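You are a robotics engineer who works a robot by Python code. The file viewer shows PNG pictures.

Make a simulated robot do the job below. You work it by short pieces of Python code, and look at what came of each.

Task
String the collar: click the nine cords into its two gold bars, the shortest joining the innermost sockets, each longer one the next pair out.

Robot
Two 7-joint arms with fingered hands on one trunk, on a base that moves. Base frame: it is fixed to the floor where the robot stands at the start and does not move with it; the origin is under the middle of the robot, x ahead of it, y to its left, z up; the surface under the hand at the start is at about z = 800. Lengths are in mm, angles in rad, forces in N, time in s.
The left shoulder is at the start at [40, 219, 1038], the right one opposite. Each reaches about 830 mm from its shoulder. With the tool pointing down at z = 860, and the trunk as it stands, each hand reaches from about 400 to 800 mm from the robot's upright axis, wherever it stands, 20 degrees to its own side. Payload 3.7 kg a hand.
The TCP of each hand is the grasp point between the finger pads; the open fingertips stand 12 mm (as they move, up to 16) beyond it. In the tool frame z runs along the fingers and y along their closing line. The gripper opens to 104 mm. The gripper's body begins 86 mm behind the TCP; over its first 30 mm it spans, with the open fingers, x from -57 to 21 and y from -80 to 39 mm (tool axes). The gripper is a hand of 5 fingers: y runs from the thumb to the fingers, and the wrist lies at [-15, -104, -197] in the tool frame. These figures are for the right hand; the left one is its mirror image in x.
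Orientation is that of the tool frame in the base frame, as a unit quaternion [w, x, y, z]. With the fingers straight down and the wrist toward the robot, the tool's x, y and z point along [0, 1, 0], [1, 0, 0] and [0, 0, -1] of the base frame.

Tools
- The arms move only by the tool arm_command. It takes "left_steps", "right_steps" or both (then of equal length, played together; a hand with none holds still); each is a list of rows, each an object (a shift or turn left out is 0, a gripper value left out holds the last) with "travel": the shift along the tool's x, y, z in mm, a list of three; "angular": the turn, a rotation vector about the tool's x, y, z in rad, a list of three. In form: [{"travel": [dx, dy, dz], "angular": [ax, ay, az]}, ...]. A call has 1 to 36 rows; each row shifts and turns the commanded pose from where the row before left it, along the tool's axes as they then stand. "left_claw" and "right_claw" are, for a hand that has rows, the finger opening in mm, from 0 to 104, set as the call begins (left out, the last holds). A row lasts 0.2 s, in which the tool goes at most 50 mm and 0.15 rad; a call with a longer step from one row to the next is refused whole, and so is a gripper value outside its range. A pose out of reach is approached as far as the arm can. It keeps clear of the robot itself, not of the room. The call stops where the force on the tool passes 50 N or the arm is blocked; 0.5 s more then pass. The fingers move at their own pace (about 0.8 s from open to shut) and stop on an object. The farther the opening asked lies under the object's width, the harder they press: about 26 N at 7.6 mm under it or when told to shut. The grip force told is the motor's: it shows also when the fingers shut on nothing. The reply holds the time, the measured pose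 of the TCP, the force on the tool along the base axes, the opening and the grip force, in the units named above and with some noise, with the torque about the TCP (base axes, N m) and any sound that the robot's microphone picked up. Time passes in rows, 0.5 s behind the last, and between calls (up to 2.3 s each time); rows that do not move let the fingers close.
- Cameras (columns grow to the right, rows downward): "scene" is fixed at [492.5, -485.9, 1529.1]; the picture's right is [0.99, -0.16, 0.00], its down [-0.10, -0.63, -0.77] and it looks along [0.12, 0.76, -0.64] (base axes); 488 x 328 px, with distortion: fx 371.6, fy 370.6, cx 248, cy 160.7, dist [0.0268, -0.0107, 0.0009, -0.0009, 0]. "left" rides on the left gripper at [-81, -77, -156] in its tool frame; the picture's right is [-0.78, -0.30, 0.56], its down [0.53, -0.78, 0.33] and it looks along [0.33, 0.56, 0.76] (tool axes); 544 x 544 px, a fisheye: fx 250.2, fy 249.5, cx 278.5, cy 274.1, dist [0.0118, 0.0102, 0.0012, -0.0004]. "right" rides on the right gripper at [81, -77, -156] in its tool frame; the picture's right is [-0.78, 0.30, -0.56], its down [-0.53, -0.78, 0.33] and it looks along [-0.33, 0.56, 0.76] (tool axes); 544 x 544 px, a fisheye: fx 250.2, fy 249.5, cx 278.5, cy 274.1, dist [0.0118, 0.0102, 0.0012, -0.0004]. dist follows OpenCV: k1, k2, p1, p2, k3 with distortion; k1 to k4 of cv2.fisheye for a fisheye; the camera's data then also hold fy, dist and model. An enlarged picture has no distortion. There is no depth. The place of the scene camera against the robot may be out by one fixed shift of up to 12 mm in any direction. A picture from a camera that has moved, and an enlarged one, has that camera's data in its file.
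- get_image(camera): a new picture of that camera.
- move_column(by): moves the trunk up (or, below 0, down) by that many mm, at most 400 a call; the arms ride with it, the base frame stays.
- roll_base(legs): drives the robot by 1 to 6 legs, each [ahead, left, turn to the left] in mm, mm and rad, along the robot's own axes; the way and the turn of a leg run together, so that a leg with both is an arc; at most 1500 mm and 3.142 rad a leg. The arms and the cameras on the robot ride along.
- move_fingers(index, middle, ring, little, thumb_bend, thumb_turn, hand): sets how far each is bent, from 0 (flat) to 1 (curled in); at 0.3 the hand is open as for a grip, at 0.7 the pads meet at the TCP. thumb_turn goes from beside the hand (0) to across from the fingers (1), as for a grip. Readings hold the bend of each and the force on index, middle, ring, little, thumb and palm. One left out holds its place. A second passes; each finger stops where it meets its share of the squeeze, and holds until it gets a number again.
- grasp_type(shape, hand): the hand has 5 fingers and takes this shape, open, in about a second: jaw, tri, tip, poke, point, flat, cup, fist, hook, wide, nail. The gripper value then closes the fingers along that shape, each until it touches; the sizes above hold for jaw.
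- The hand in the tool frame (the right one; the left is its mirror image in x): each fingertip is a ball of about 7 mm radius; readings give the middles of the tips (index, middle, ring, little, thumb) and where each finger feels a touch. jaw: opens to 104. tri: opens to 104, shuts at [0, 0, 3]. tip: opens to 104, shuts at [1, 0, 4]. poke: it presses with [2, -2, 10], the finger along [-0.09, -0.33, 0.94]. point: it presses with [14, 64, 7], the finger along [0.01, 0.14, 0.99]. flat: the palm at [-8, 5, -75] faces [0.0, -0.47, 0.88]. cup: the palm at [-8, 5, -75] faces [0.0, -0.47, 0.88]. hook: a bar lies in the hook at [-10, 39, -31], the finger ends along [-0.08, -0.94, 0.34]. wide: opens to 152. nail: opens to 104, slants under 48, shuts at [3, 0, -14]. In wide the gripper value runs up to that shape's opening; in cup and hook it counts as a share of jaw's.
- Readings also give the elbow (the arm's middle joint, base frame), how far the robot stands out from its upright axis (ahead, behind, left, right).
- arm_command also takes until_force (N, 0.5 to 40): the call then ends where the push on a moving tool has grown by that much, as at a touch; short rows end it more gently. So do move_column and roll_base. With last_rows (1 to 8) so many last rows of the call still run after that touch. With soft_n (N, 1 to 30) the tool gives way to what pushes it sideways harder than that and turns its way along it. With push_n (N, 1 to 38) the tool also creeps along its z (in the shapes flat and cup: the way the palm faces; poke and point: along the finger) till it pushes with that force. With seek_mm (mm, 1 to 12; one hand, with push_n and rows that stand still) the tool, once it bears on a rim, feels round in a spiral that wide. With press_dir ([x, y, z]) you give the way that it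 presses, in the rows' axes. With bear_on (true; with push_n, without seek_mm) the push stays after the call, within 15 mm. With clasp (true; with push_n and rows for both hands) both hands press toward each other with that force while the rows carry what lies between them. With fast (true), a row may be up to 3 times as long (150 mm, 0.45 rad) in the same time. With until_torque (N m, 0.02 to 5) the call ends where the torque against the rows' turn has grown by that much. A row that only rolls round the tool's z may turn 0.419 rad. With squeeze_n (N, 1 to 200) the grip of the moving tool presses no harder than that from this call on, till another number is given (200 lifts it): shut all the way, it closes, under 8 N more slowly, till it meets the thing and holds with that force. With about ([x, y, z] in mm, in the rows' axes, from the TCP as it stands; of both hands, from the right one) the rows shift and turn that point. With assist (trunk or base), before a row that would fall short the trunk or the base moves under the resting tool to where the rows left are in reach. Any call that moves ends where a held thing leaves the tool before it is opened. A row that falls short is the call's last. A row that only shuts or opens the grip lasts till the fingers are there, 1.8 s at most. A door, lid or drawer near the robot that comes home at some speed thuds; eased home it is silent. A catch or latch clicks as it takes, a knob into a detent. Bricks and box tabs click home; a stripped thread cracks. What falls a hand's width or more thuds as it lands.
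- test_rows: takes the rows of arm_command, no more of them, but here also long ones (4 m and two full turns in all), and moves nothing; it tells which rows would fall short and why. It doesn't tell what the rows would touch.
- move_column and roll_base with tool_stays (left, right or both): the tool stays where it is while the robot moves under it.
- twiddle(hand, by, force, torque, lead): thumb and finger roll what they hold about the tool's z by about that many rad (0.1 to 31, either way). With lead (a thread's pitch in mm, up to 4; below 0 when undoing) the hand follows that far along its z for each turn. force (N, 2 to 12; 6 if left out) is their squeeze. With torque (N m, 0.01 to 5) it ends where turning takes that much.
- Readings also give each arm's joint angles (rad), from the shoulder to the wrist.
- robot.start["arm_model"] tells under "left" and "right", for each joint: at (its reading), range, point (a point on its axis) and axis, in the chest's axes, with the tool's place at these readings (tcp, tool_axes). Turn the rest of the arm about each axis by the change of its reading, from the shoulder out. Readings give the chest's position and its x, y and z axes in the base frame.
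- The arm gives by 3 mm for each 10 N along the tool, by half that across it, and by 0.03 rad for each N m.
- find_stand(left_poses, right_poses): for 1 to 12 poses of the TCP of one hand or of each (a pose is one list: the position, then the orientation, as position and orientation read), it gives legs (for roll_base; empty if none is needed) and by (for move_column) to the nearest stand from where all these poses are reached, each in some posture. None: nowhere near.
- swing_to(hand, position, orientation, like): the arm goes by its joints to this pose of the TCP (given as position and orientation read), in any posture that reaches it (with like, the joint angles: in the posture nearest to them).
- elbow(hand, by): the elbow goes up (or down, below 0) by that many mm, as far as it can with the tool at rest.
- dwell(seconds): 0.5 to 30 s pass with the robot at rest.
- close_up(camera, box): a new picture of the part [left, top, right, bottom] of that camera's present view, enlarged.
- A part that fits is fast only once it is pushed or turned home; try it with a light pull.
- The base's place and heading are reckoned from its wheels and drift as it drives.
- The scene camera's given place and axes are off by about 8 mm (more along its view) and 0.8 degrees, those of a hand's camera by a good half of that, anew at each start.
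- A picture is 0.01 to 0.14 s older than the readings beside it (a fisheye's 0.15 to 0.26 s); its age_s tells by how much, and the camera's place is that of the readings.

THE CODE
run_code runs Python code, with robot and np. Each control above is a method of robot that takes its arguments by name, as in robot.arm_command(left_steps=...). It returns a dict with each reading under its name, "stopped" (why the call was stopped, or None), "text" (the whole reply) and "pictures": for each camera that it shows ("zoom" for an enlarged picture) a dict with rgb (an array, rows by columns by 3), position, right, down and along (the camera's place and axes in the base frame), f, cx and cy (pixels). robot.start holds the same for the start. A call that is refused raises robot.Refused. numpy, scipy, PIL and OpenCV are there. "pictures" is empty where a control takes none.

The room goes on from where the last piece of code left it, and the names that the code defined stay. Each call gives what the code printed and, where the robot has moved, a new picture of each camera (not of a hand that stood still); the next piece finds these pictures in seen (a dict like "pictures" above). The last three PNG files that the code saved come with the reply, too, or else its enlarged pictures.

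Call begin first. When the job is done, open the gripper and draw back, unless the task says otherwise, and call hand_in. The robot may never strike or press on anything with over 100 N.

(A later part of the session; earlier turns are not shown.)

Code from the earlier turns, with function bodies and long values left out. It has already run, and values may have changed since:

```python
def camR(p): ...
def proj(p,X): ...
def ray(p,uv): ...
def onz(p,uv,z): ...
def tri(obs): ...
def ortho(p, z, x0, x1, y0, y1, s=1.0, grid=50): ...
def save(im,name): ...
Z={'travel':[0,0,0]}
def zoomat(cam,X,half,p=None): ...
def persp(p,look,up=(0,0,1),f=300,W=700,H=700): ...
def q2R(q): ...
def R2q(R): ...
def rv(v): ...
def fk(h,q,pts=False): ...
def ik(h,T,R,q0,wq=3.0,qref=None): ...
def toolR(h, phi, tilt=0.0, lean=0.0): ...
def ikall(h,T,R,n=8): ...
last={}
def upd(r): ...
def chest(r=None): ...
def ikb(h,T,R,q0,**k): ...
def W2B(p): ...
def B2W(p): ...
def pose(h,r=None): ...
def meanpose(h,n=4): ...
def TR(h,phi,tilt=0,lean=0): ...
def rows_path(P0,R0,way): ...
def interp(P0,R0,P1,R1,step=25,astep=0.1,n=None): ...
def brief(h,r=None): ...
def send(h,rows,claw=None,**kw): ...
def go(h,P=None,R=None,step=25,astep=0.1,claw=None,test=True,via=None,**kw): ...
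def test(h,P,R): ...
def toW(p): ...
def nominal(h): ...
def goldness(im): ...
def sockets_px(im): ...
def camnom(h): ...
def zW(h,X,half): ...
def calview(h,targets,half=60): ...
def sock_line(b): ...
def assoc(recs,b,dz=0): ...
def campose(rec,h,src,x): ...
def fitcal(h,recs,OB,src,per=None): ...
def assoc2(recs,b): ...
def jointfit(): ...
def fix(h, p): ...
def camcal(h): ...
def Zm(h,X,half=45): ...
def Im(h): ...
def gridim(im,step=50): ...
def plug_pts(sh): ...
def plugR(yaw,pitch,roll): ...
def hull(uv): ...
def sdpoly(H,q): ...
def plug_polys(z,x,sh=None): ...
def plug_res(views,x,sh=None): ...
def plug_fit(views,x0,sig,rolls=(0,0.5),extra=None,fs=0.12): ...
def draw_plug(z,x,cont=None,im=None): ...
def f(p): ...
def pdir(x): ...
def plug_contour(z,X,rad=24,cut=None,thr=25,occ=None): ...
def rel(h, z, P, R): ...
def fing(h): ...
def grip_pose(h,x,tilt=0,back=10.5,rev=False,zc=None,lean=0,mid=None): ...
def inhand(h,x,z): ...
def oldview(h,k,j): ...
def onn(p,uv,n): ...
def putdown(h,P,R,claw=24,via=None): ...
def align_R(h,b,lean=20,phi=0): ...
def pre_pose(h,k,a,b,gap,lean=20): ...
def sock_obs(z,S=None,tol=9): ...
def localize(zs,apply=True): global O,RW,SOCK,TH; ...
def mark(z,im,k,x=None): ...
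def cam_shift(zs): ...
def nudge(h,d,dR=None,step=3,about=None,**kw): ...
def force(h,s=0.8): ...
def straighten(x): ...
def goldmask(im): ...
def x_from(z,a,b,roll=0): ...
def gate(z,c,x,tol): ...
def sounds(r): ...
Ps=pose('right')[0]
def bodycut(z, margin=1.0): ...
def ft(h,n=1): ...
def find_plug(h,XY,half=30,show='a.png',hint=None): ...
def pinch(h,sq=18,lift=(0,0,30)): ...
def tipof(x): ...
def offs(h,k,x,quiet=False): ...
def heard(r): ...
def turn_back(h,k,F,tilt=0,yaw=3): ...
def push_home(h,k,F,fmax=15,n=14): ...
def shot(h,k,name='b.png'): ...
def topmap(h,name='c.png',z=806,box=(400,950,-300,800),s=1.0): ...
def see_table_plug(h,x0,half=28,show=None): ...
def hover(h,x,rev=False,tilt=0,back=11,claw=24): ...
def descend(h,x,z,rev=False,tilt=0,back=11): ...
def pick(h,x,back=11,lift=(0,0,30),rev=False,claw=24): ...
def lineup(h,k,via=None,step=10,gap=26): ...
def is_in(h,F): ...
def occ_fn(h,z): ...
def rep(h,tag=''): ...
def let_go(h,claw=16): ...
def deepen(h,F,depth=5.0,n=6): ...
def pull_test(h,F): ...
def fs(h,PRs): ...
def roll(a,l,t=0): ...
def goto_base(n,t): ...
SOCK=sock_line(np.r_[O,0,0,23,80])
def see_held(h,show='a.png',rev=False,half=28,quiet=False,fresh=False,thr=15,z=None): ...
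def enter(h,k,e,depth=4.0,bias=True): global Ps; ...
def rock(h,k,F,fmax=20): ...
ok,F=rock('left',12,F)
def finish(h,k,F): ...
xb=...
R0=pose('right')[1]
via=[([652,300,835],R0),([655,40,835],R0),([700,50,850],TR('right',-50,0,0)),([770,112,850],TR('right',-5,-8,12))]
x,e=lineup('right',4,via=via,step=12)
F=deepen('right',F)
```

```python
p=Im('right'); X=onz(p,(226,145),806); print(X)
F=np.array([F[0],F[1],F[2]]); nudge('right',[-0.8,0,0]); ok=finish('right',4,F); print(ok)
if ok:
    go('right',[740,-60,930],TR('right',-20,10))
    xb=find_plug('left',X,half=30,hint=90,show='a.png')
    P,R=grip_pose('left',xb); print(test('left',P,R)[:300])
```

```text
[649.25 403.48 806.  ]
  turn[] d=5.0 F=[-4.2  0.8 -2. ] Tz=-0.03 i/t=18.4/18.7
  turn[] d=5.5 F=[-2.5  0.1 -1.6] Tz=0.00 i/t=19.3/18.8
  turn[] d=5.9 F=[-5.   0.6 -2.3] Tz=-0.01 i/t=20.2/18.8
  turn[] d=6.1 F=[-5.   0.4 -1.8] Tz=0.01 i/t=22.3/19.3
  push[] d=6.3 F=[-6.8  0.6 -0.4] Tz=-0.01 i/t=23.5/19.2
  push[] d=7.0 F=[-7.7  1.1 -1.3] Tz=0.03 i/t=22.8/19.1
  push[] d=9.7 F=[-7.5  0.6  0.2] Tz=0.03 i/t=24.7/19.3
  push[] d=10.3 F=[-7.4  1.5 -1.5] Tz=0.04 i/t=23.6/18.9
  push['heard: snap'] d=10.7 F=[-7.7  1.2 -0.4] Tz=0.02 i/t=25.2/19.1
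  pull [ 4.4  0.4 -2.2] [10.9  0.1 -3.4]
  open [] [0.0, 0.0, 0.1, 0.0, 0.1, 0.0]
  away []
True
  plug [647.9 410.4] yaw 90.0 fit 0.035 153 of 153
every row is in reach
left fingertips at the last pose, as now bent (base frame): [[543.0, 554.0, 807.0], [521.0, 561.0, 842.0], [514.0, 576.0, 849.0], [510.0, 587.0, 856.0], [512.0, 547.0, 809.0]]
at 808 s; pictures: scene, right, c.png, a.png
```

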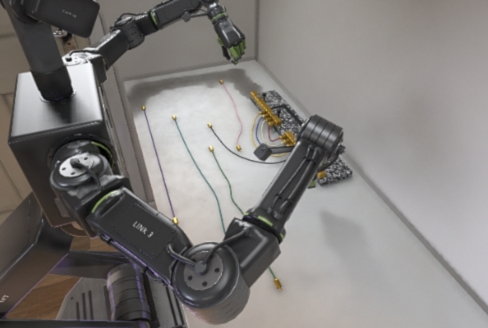

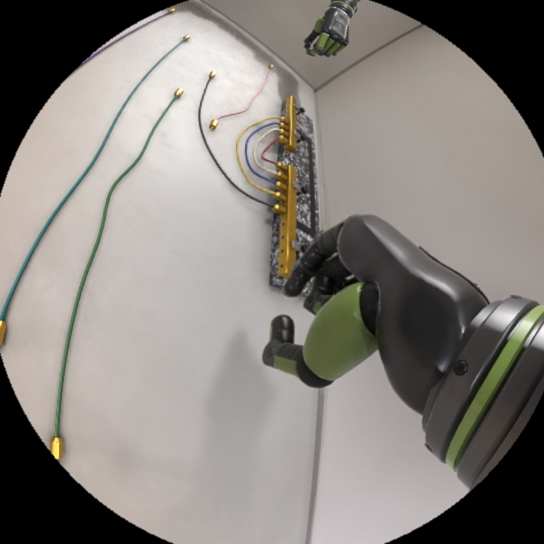

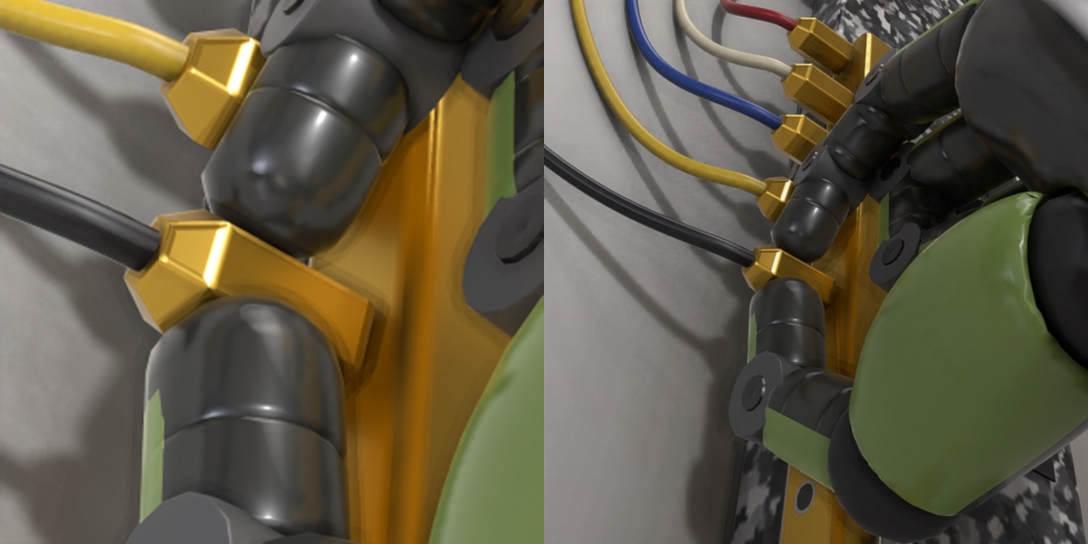

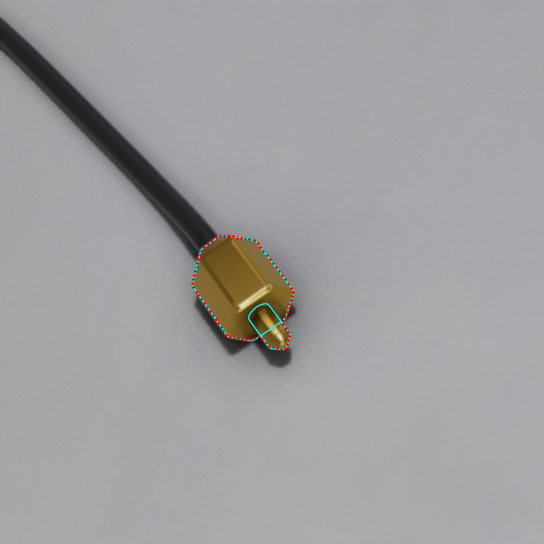

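```python
go('left',[720,390,890],TR('left',70,0)); print(last['stands out'])
x,z,a,b=pick('left',xb,back=10.5,lift=(3,-3,30))
x,e=lineup('left',13,via=[([690,390,945],TR('left',75,0,0)),([765,410,945],TR('left',35,-3,-7)),([775,395,850],TR('left',5,-8,-12))],step=10)
F,r=enter('left',13,e); F=deepen('left',F); shot('left',13); print(is_in('left',F),last['stands out'])
```

```text
[539.0, 408.0, 551.0, 569.0]
  hover [646.49 410.96 806.     1.57   0.    -0.02] 0.037 0.93 [539.0, 409.0, 552.0, 569.0]
  lateral corr [-1.7 -1.7] fit 0.046 0.81 yaw 89.3 roll 2
  touch z 794.3 True [1.1, 0.0, 0.0, 0.1, 0.0, 0.0]
  shut w=8.8 g=4.7 ff=[5.0, 0.0, 0.0, 0.0, 3.4, 0.0] tips=[-3.5, 10.3, -13.8],[-2.8, -12.9, -15.0] touch=[[-5.1, 7.2, -10.7], None, None, None, [-2.8, -7.8, -13.2]]
  held None w=4.1 g=18.0 ff=[16.1, 0.0, 0.1, 0.1, 16.6, 0.1] tips=[-3.6, 8.0, -13.8],[-3.1, -12.1, -14.9] touch=[[-1.4, 2.4, -9.1], None, None, None, [-3.1, -7.6, -9.0]]
  in hand [  9.65  -1.8  -11.85] [ 0.98 -0.04 -0.2 ] tip [ 18.63  -2.14 -13.68] ym -1.7 fit 0.034 175 of 192
  in hand [  9.67  -1.79 -11.97] [ 0.98 -0.04 -0.19] tip [ 18.66  -2.11 -13.69] ym -1.7 fit 0.028 185 of 207
  tip-socket [-25.09  -1.17  -0.75] angles [-0.4 -1. ] cam shift [-0.99 -0.76 -0.47] 2 0.01
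  tip-socket [-8.66 -0.86  0.95] angles [-0.2  0.2] cam shift [ 0.06 -0.91  0.32] 2 0.01
  enter STOP d=4.6 F=[-1.3 -0.2  0.2] Tz=-0.03 i/t=19.8/17.8
  deepen[] d=5.0 F=[-3.7 -0.9 -0.8] Tz=-0.03 i/t=19.4/17.6
  deepen[] d=5.0 F=[-3.9 -1.5 -0.8] Tz=0.01 i/t=19.4/17.5
  deepen[] d=3.4 F=[-4.9 -0.5  0.3] Tz=0.00 i/t=19.6/17.6
True [660.0, 407.0, 425.0, 570.0]
at 842 s; pictures: scene, left, a.png, b.png
```

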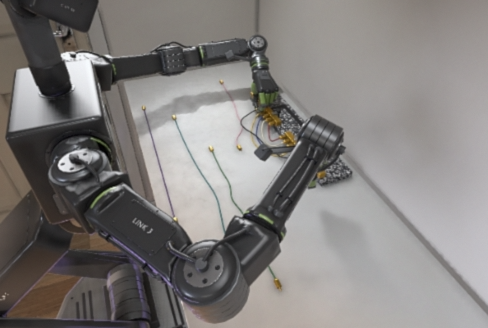

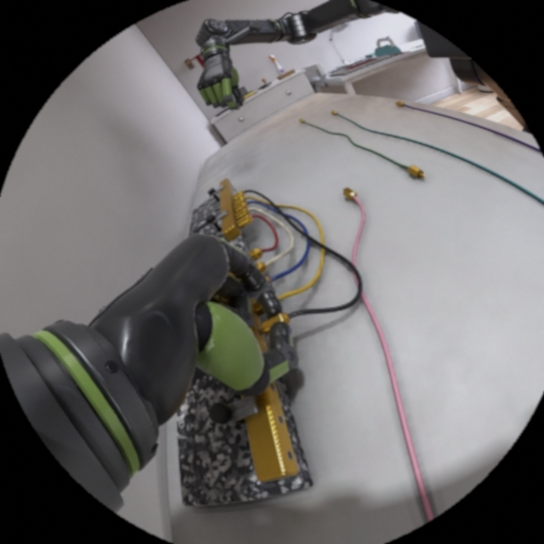

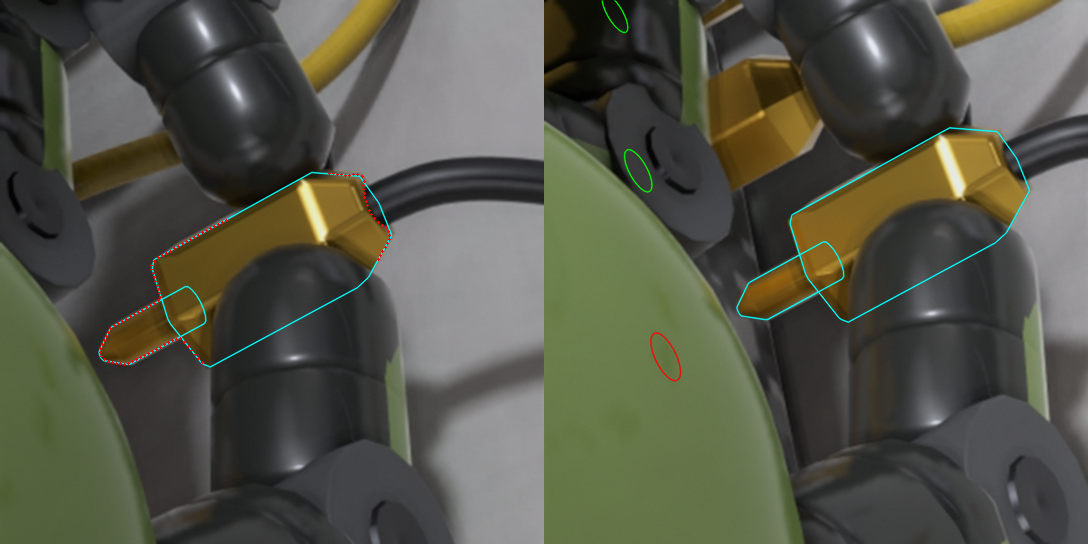

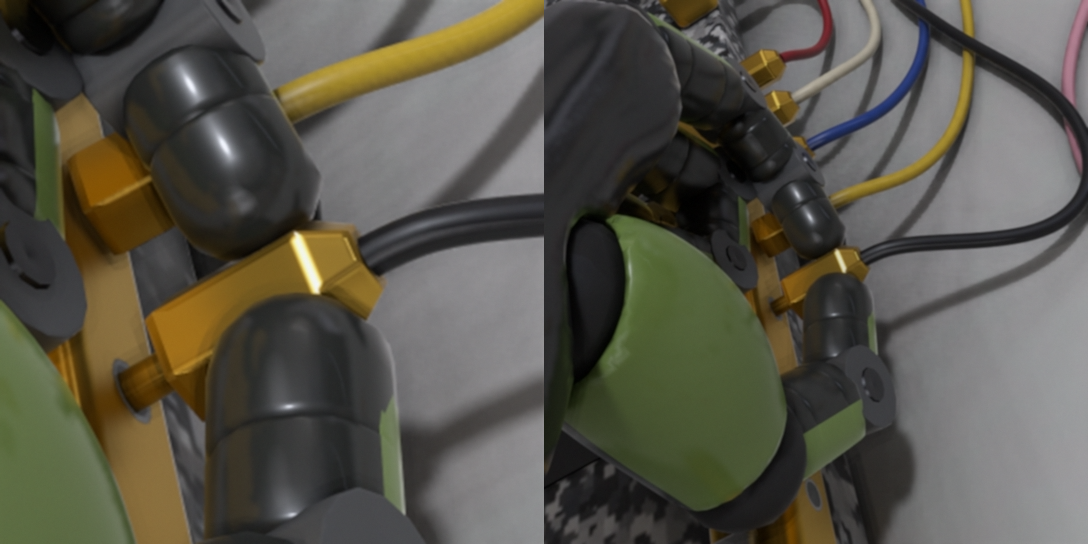

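```python
ok=finish('left',13,F); print(ok)
if ok:
    go('left',[790,560,930],TR('left',10,10)); print(last['stands out'])
    go('right',[700,120,930],TR('right',-45,5))
    topmap('right','b.png',box=(560,900,0,700),s=1.4)
```

```text
turn[] d=5.7 F=[-4.8 -1.  -1.5] Tz=-0.04 i/t=20.5/17.3
  turn[] d=6.3 F=[-6.1 -1.8 -1.3] Tz=-0.04 i/t=21.3/17.8
  turn[] d=7.8 F=[-7.  -0.9 -1. ] Tz=-0.04 i/t=22.0/18.4
  push[] d=7.9 F=[-8.2 -1.3 -0.9] Tz=-0.01 i/t=22.2/18.4
  push[] d=8.7 F=[-9.  -0.4 -1.1] Tz=0.01 i/t=20.3/18.9
  push[] d=9.8 F=[-7.4 -0.   0.4] Tz=-0.01 i/t=21.5/18.8
  push[] d=9.9 F=[-7.8  0.7  0.4] Tz=0.00 i/t=24.3/19.6 heard: snap
  pull [2.4 0.1 0.2] [ 9.4 -2.7  0.9]
  open [] [0.7, 0.0, 0.1, 0.0, 0.0, 0.0]
  away []
True
[584.0, 408.0, 549.0, 569.0]
at 867 s; pictures: scene, right, left, c.png, b.png
```

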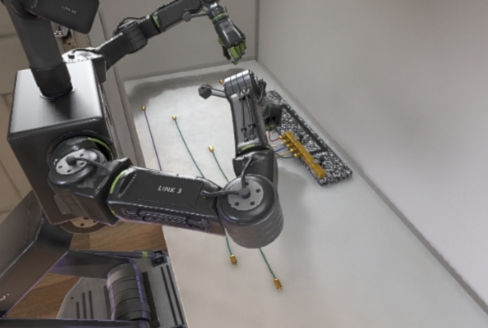

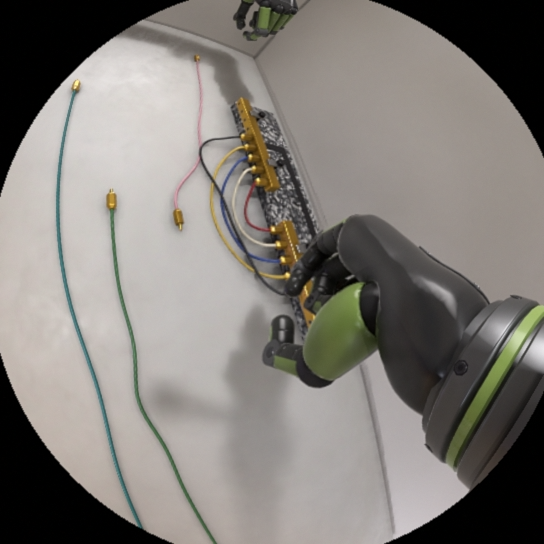

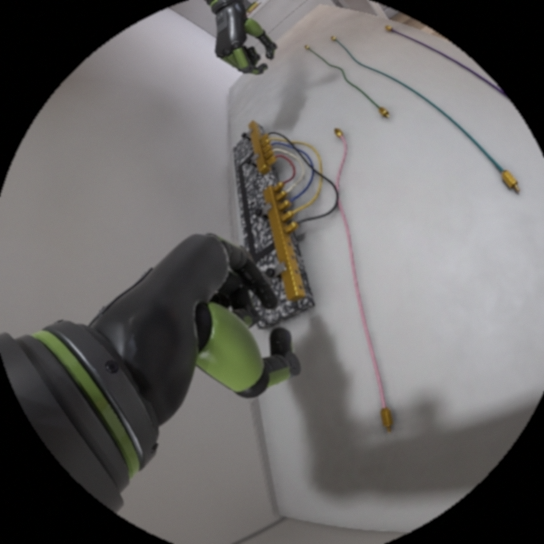

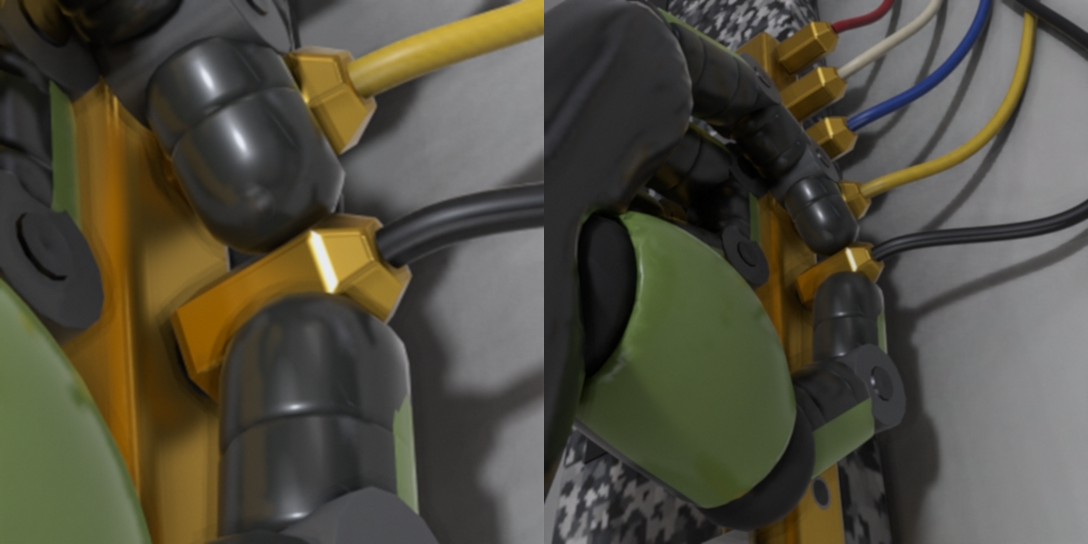

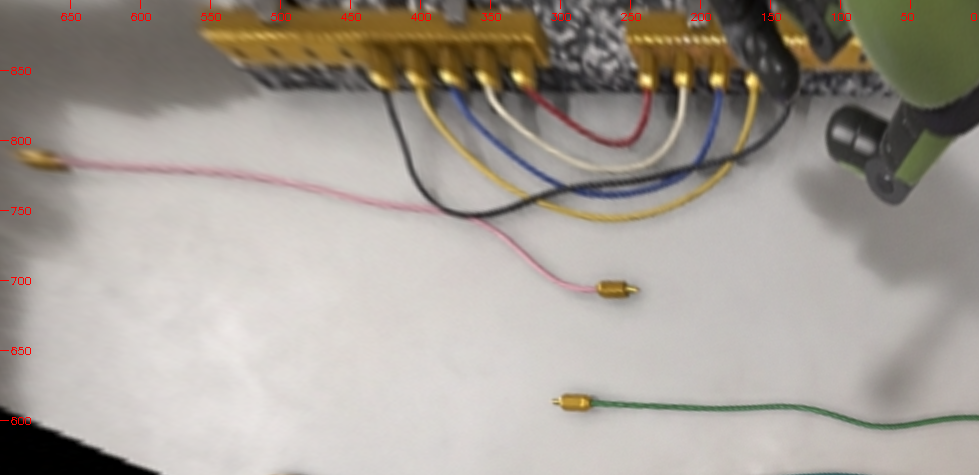

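```python
xb=find_plug('right',[694,260],half=22,hint=-90,show=None)
x,z,a,b=pick('right',xb,back=11,lift=(-4,0,26))
R0=pose('right')[1]
via=[([655,235,822],R0),([650,0,825],R0),([700,20,850],TR('right',-50,0,0)),([770,90,850],TR('right',-5,-8,12))]
def offs(h,k,x,quiet=False):
    o=1 if h=='left' else -1
    zs=[Zm(h,SOCK[k]+[0,o*75,0],55)] if 2<k<15 else []
    sh,n,rms=cam_shift(zs)
    if n==0: sh=DEFSH[h]
    e=tipof(x)+sh-SOCK[k]
    if not quiet: print('  tip-socket',e.round(2),'angles',np.degrees(x[3:5]).round(1),'cam shift',sh.round(2),n,round(rms,2))
    return e
DEFSH={'right':np.array([-0.9,0.5,-0.3]),'left':np.array([-0.3,-0.7,0.2])}
def is_in(h,F): return (pose(h)[0]-Ps)[0]>3.3
x,e=lineup('right',3,via=via,step=12)
F,r=enter('right',3,e); F=deepen('right',F); shot('right',3); print(is_in('right',F))
```

```text
plug [693.9 252.3] yaw -89.3 fit 0.065 222 of 224
  hover [694.34 246.46 806.    -1.56   0.01   0.06] 0.026 0.98 [584.0, 411.0, 551.0, 297.0]
  lateral corr [-3.3  3.8] fit 0.05 0.73 yaw -88.0 roll 57
  touch z 793.1 True [0.7, 0.0, 0.1, 0.1, 0.0, 0.1]
  shut w=8.3 g=5.3 ff=[5.5, 0.0, 0.0, 0.1, 3.5, 0.0] tips=[4.4, 9.6, -14.5],[2.1, -12.9, -16.0] touch=[[3.7, 7.6, -10.6], None, None, None, [2.4, -8.1, -13.1]]
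  held None w=4.4 g=18.3 ff=[16.5, 0.0, 0.0, 0.0, 17.6, 0.0] tips=[5.0, 8.0, -13.6],[2.7, -11.4, -15.2] touch=[[2.1, 2.5, -9.0], None, None, None, [1.4, -6.5, -9.7]]
  in hand [-11.58  -0.46 -11.42] [-0.99  0.04 -0.12] tip [-20.67  -0.06 -12.52] ym -1.4 fit 0.02 182 of 192
  in hand [-11.04  -1.94 -12.23] [-0.98 -0.04 -0.19] tip [-20.04  -2.29 -13.93] ym -1.6 fit 0.016 188 of 191
  tip-socket [-27.53  -0.34   0.06] angles [-5.4  2.8] cam shift [-0.48  0.66 -0.02] 2 0.02
  tip-socket [-8.24 -0.34  1.37] angles [ 0.2 -0. ] cam shift [-0.6   0.09 -0.26] 1 0.01
  enter  d=3.2 F=[-3.8  0.6 -0.5] Tz=0.00 i/t=17.9/17.0
  deepen[] d=3.8 F=[-3.9  0.8 -0.4] Tz=0.01 i/t=17.7/17.2
  deepen[] d=4.2 F=[-4.8  0.6 -0.8] Tz=0.00 i/t=17.6/17.1
True
at 900 s; pictures: scene, right, a.png, b.png
```

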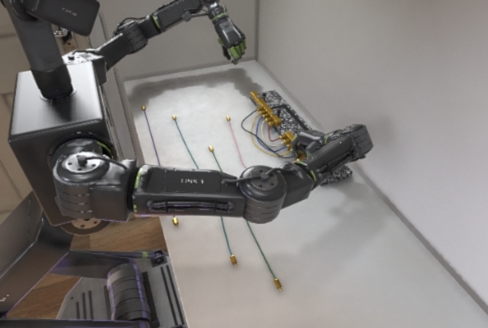

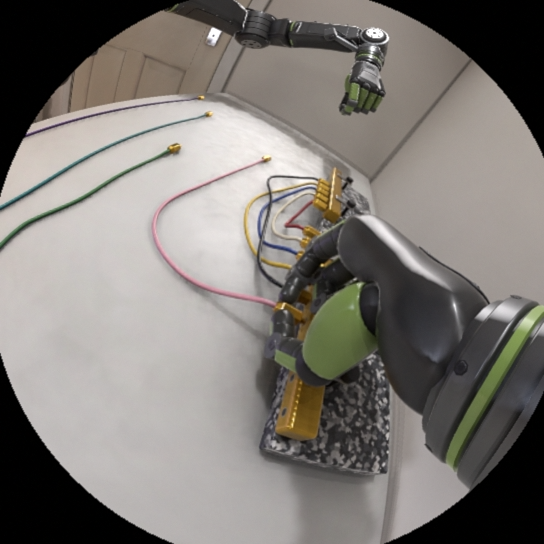

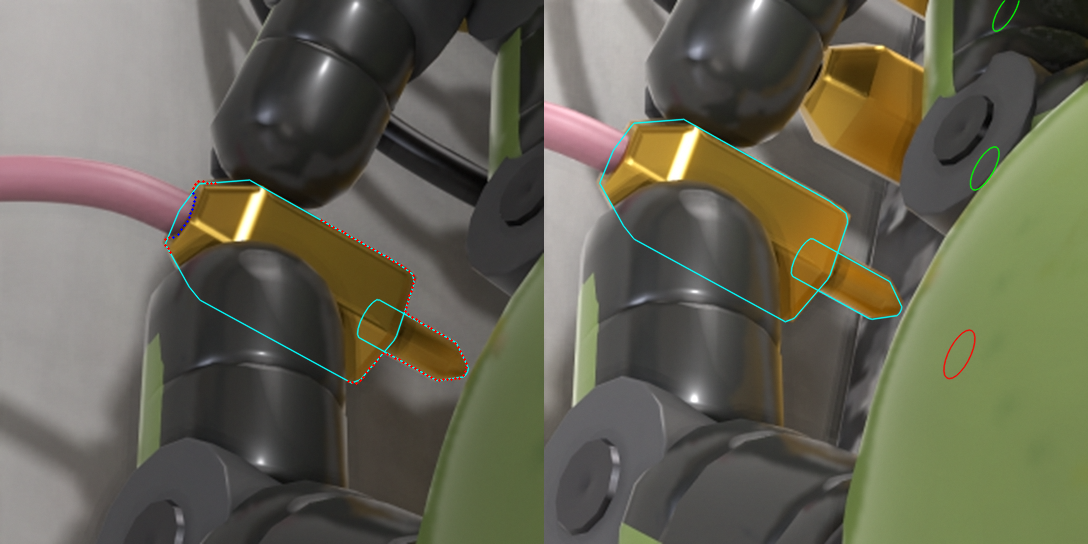

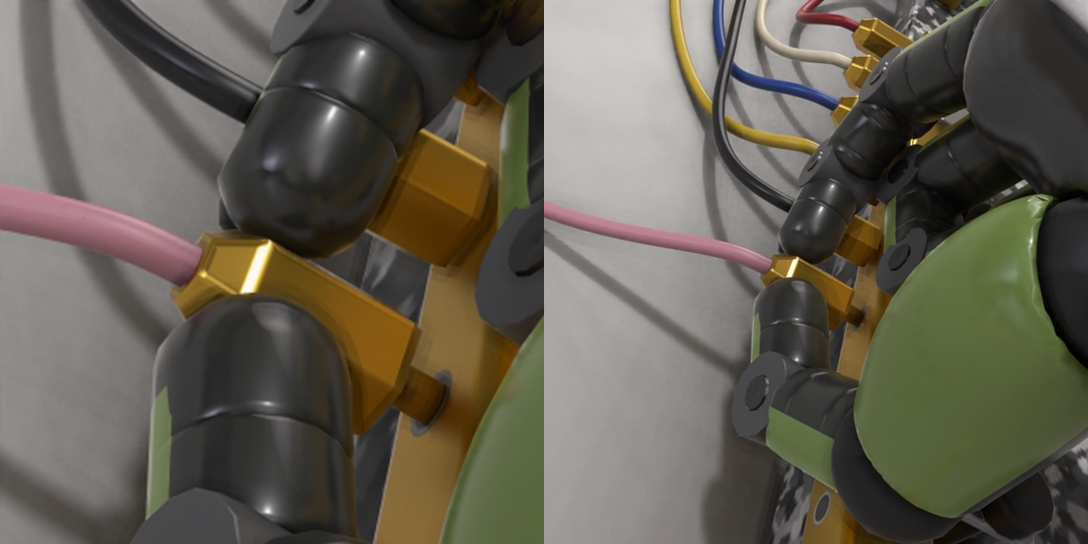

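```python
ok=finish('right',3,F); print(ok)
if ok:
    go('right',[680,100,930],TR('right',-45,5))
    topmap('right','a.png',box=(560,900,0,700),s=1.4); topmap('left','b.png',box=(560,900,0,700),s=1.4)
```

```text
turn[] d=5.6 F=[-5.4  0.4 -1.5] Tz=-0.01 i/t=18.4/17.7
  turn[] d=7.4 F=[-3.7  1.5 -2. ] Tz=0.01 i/t=19.5/17.6
  turn[] d=8.0 F=[-4.1  1.  -1.9] Tz=0.03 i/t=21.7/18.7
  push[] d=7.0 F=[-8.4  0.5 -0.2] Tz=0.02 i/t=21.6/18.6
  push[] d=7.2 F=[-8.3  1.1 -1. ] Tz=0.00 i/t=20.8/18.3
  push[] d=8.8 F=[-9.5 -0.3 -0.7] Tz=-0.03 i/t=19.6/18.8
  push[] d=10.5 F=[-7.  -0.2 -0.7] Tz=-0.02 i/t=19.7/18.8
  push['heard: snap'] d=11.5 F=[-7.1 -0.4  0.4] Tz=0.02 i/t=20.8/18.7
  pull [ 4.  -0.8 -1. ] [11.8  0.6 -1.5]
  open [] [0.4, 0.1, 0.0, 0.1, 0.1, 0.0]
  away []
True
at 927 s; pictures: scene, right, c.png, a.png, b.png
```

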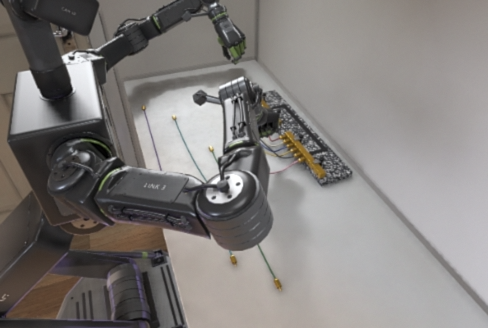

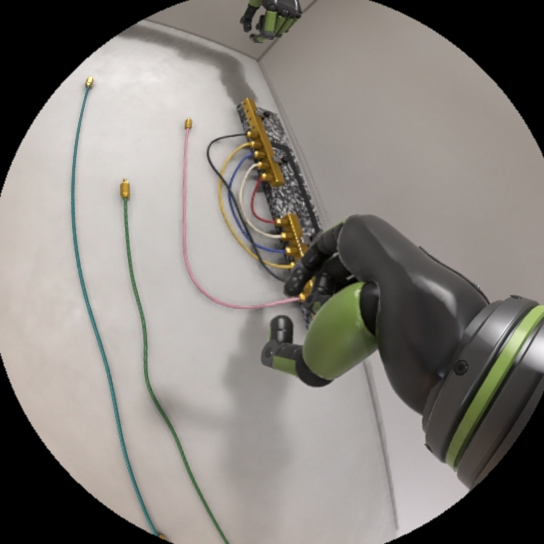

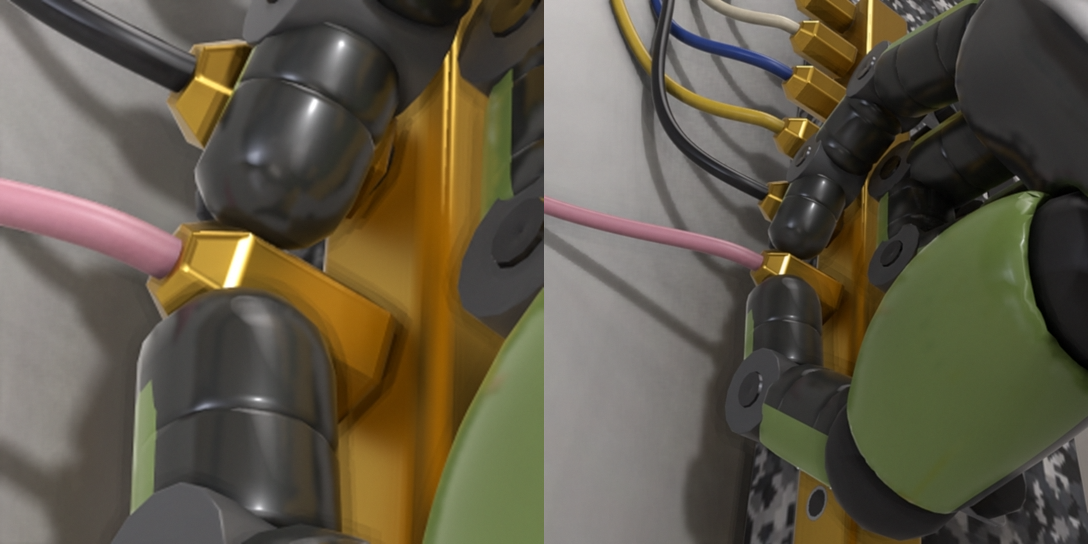

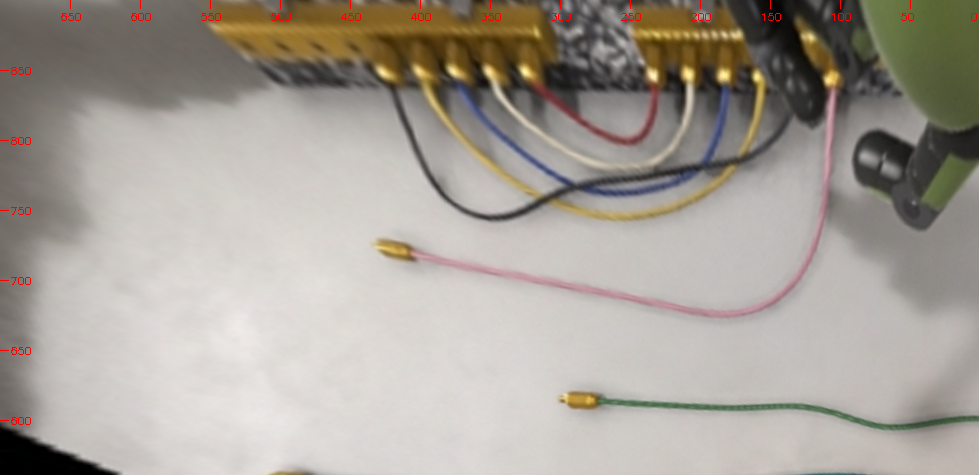

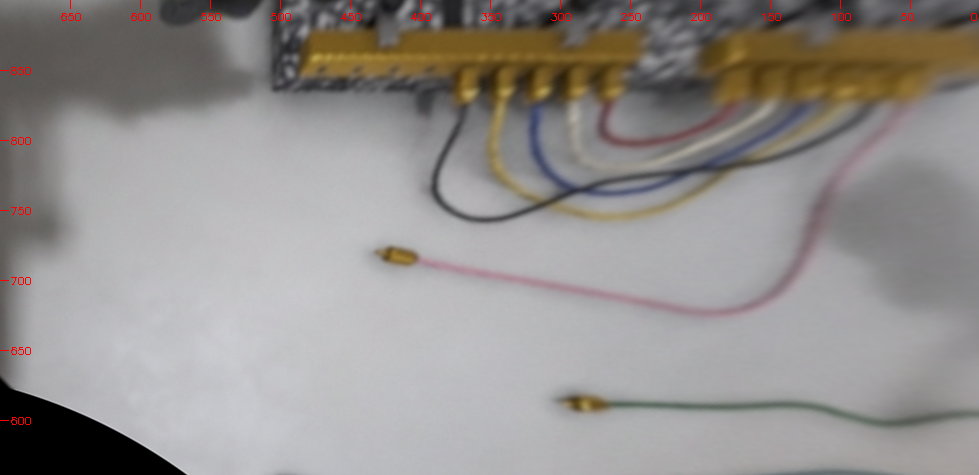

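```python
upd(robot.grasp_type(shape='poke',hand='right')); print(last['right_fingertips'])
R=TR('right',-90,0); tipo=R@np.array([2,-2,10.])
def at(n,t,z): return np.array([n,t,z])-tipo
print(test('right',at(762,366,805),R)[:120])
go('right',at(760,366,850),R,step=20,via=[(at(720,300,900),R)]); 
go('right',at(760,366,812),R,step=8)
z=Zm('right',[760,366,805],50); save(z['rgb'],'a.png'); c=Zm('left',[760,366,805],30); save(c['rgb'],'b.png')
print(brief('right'))
```

```text
[[2.7, 6.6, 4.7], [-9.1, -3.1, -42.4], [-25.2, -6.7, -51.6], [-38.4, -7.8, -54.7], [11.0, 1.2, -39.0]]
every row is in reach
right fingertips at the last pose, as now bent (base frame): [[651.0, 547.0, 810.0], [644.0, 534.0
right P=[762.  365.7 822.4] F=[-0.6  0.2 -0.1] w=0.2 g=0.1 q=[ 1.58 -0.18 -1.63  1.29  0.94 -1.45  1.52] stop=None
at 934 s; pictures: scene, right, a.png, b.png
```

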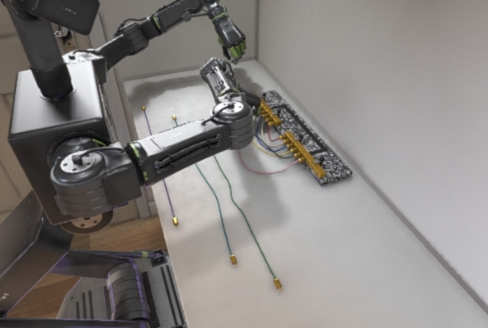

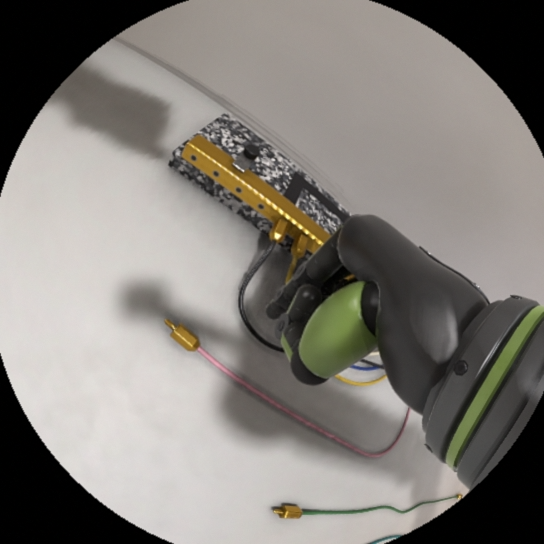

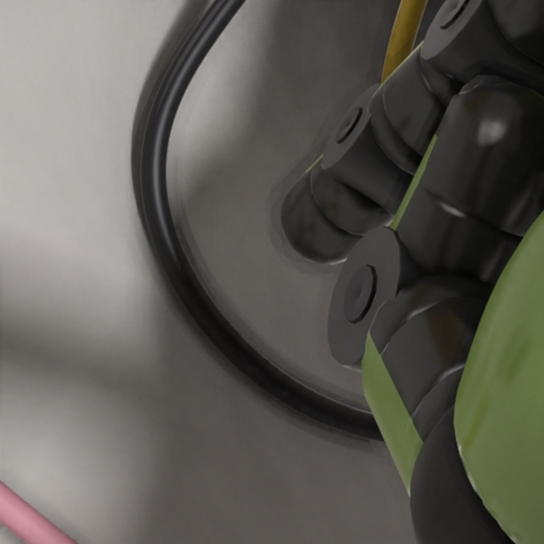

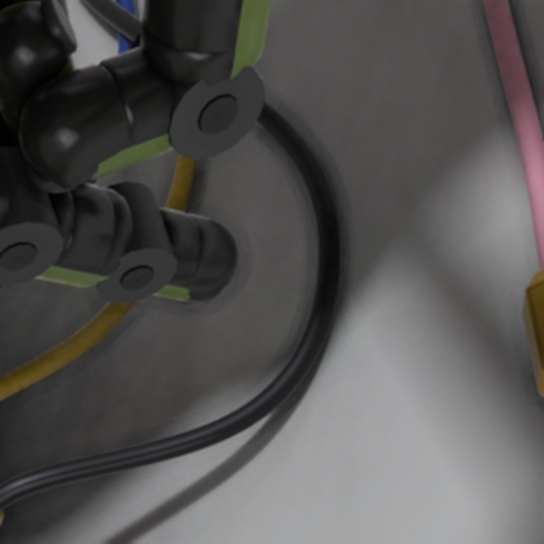

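```python
ball=R@np.array([2.7,6.6,4.7])
def atb(n,t,z): return np.array([n,t,z])-ball
go('right',atb(759,362,813),R,step=4)
r=nudge('right',[0,0,-10],step=1,until_force=1.5); print(pose('right')[0],bool(r['stopped']))
nudge('right',[0,0,1.2]); zb=(pose('right')[0]+ball)[2]
r=go('right',atb(730,250,zb),R,step=5,via=[(atb(742,330,zb),R),(atb(731,290,zb),R)],until_force=2.5); print(sounds(r),pose('right')[0]+ball,force('right'))
nudge('right',[3,0,40],step=6)
go('right',[680,100,930],TR('right',-45,5)); upd(robot.grasp_type(shape='nail',hand='right')); send('right',[Z]*3,claw=24)
topmap('right','a.png',box=(560,900,0,700),s=1.4)
```

```text
[753.19 360.13 810.4 ] True
["stopped in row 8 (right hand): the force on the tool changed by as much as was asked; the commanded pose now lies on the row's line, as far along as the tool got"] [746.27 337.3  808.3 ] [0.32 0.06 2.34]
at 949 s; pictures: scene, right, a.png
```

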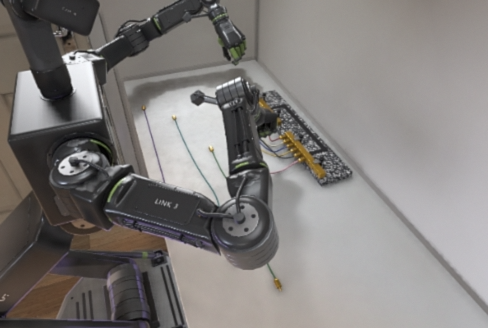

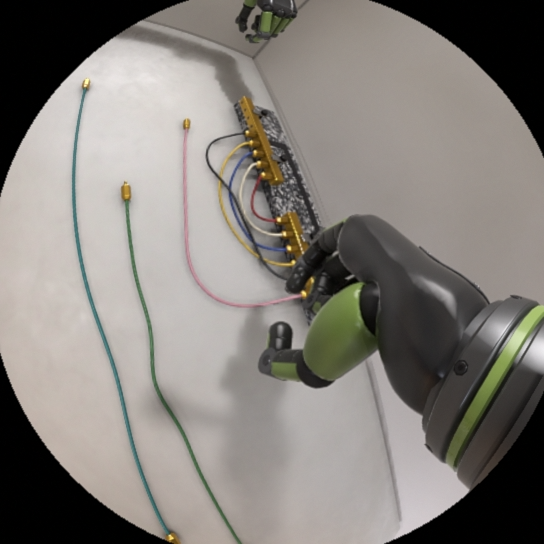

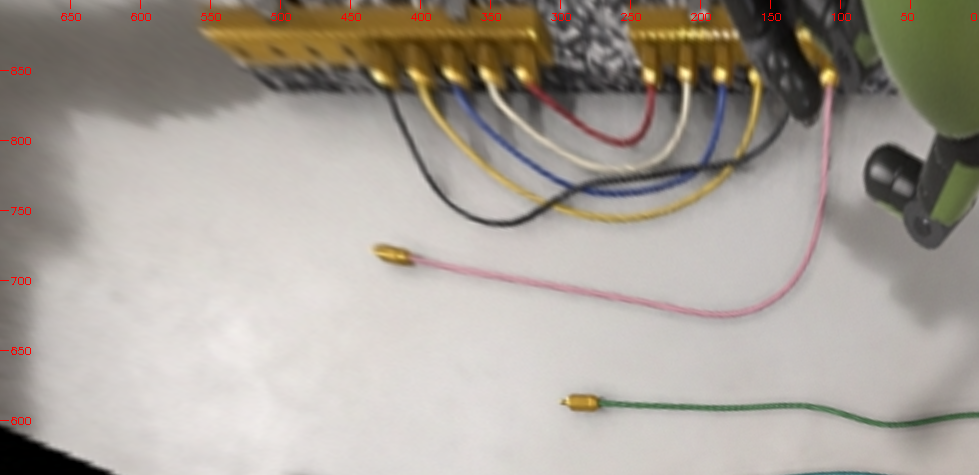

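```python
xc=np.array([741,342,802.5,-np.pi/2,0,0]); P,R=grip_pose('right',xc,back=0)
go('right',P+R@[11,-11,-22],R,via=[(P+[0,0,70],R)],claw=16,step=20); upd(robot.dwell(seconds=0.5))
z=Zm('right',xc[:3],40); o=ortho(z,802.5,715,785,305,385,7,grid=10); save(np.hstack([z['rgb'][:490],o]),'a.png')
```

```text
at 953 s; pictures: scene, right, a.png
```

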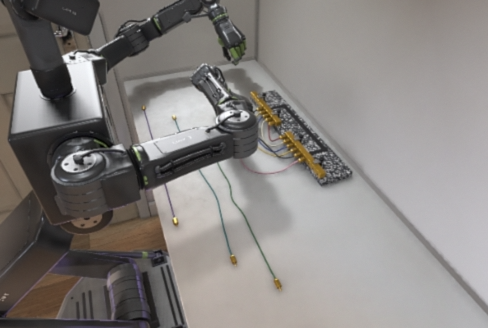

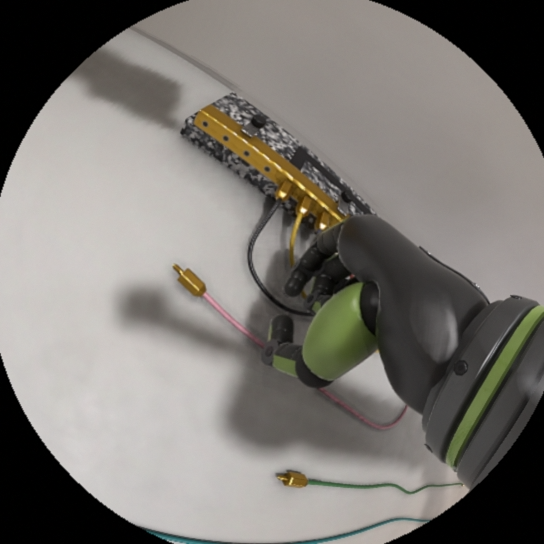

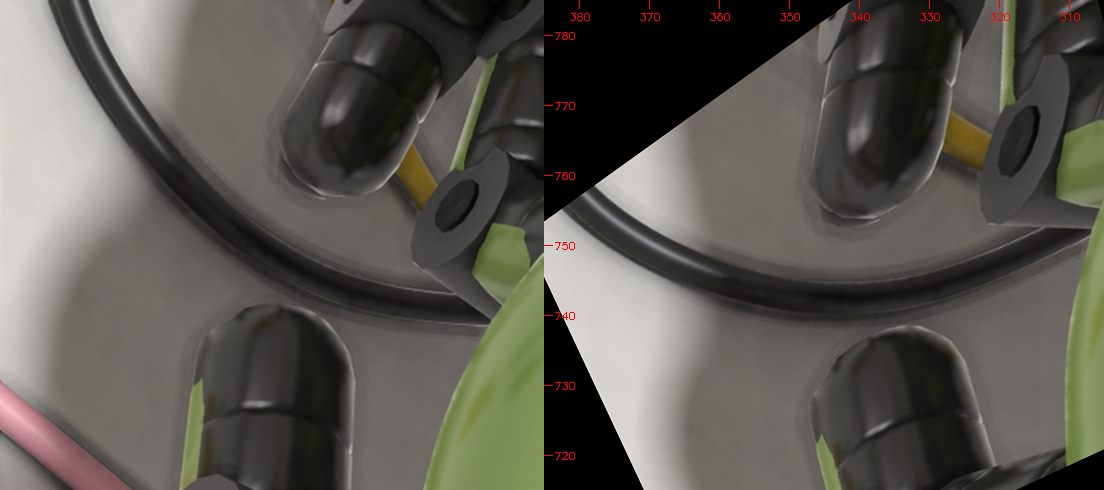

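```python
xc[:2]=[742,345]; P,R=grip_pose('right',xc,back=0); Pt,Rt=rel('right',z,P,R)
go('right',Pt+[0,0,6],Rt,step=6,via=[(Pt+[0,0,16],Rt)])
r=nudge('right',[0,0,-12],step=1,until_force=2); print(pose('right')[0],bool(r['stopped']),last['right_finger forces'])
send('right',[Z]*2,push_n=2); send('right',[Z]*8,claw=0,squeeze_n=2,push_n=2); print(fing('right'))
r=nudge('right',[0,0,16],step=4,until_force=3); print(sounds(r),fing('right'))
z=Zm('right',pose('right')[0]+[0,0,12],35); c=Zm('left',pose('right')[0]+[0,0,12],16); save(np.hstack([z['rgb'],c['rgb']]),'a.png')
```

```text
[743.37 342.94 792.6 ] True [0.3, 0.1, 0.0, 0.0, 0.0, 0.1]
w=0.1 g=1.9 ff=[1.6, 0.0, 0.1, 0.1, 0.6, 0.0] tips=[5.0, 2.1, -13.9],[3.1, -11.8, -15.6] touch=[[7.2, 4.9, -6.5], None, None, None, [-0.5, -6.4, -7.1]]
[] w=0.1 g=2.1 ff=[0.1, 0.1, 0.1, 0.1, 0.0, 0.0] tips=[5.0, 2.1, -13.9],[3.1, -11.8, -15.6] touch=None
at 962 s; pictures: scene, right, a.png
```

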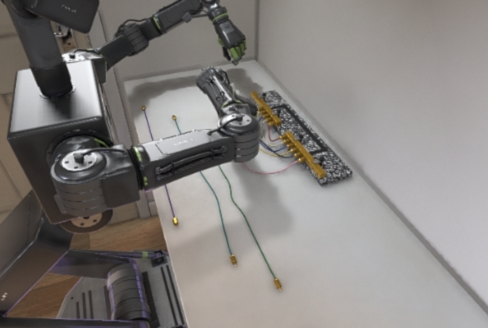

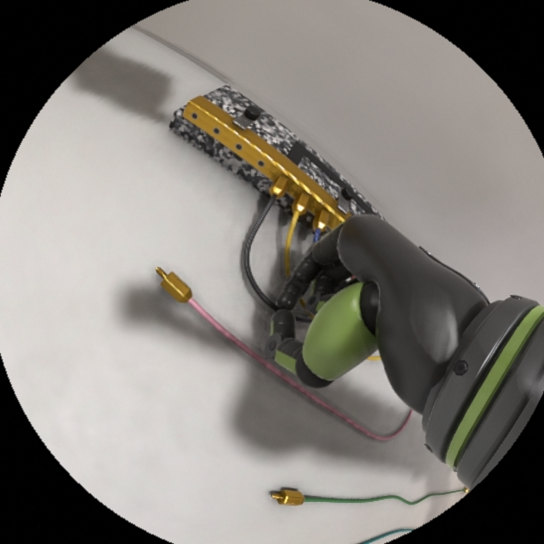

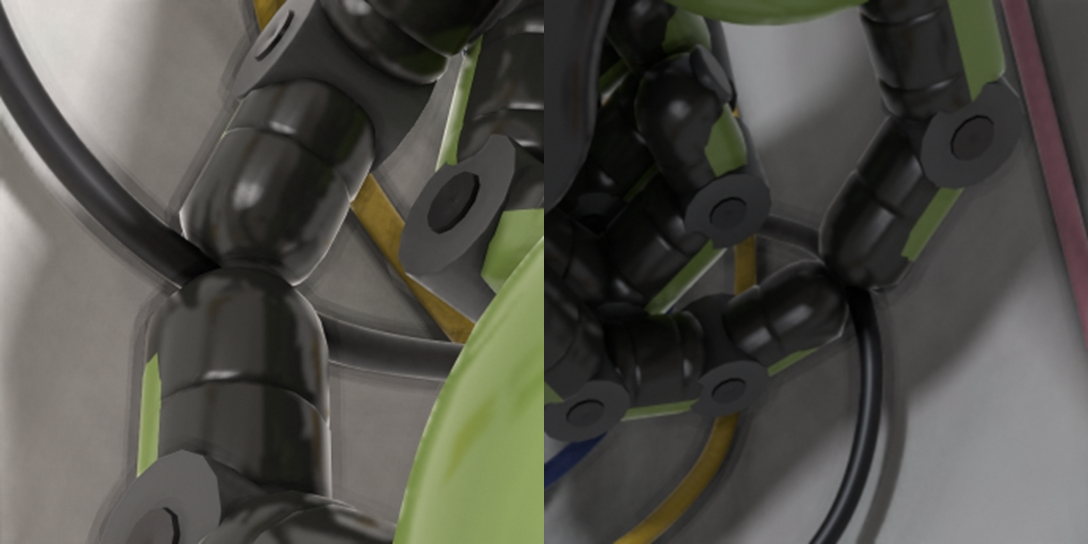

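```python
P0,R0=pose('right')
r=go('right',[735,245,P0[2]],R0,step=4,via=[([737,310,P0[2]],R0),([733,275,P0[2]],R0)],until_force=2); print(sounds(r),pose('right')[0],force('right'))
c=Zm('left',[760,262,810],50); save(c['rgb'],'a.png')
```

```text
["stopped in row 8 (right hand): the force on the tool changed by as much as was asked; the commanded pose now lies on the row's line, as far along as the tool got"] [738.72 319.77 807.7 ] [0.76 0.9  0.03]
at 964 s; pictures: scene, right, a.png
```

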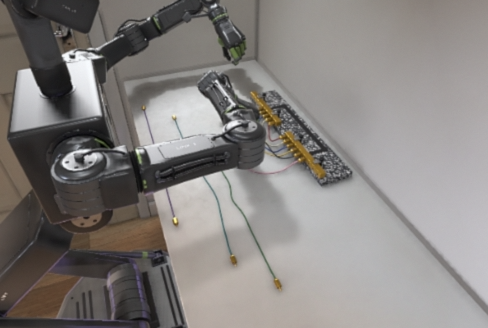

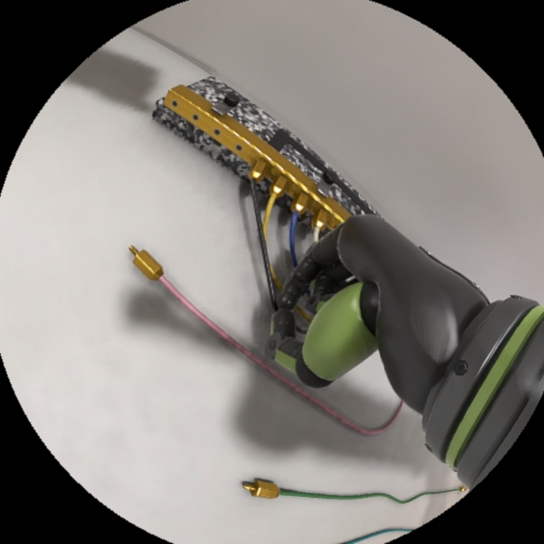

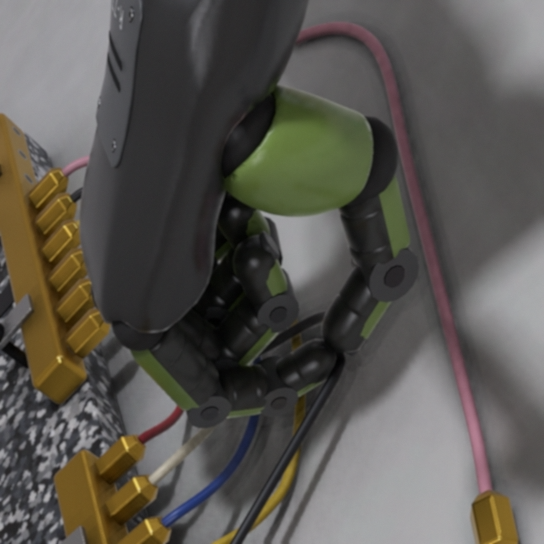

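```python
nudge('right',[2,3,0]); send('right',[Z]*4,claw=3.2,squeeze_n=2); print(fing('right'))
P0,R0=pose('right')
r=go('right',[735,250,P0[2]],R0,step=4,via=[([735,285,P0[2]],R0)],until_force=2); print(sounds(r),pose('right')[0],force('right'))
c=Zm('left',[760,262,810],45); save(c['rgb'],'a.png')
```

```text
w=3.5 g=0.1 ff=[0.0, 0.0, 0.1, 0.0, 0.1, 0.0] tips=[4.8, 8.4, -13.2],[2.6, -9.7, -15.2] touch=None
[] [734.94 250.91 809.  ] [-0.05 -0.12 -0.2 ]
at 971 s; pictures: scene, right, a.png
```

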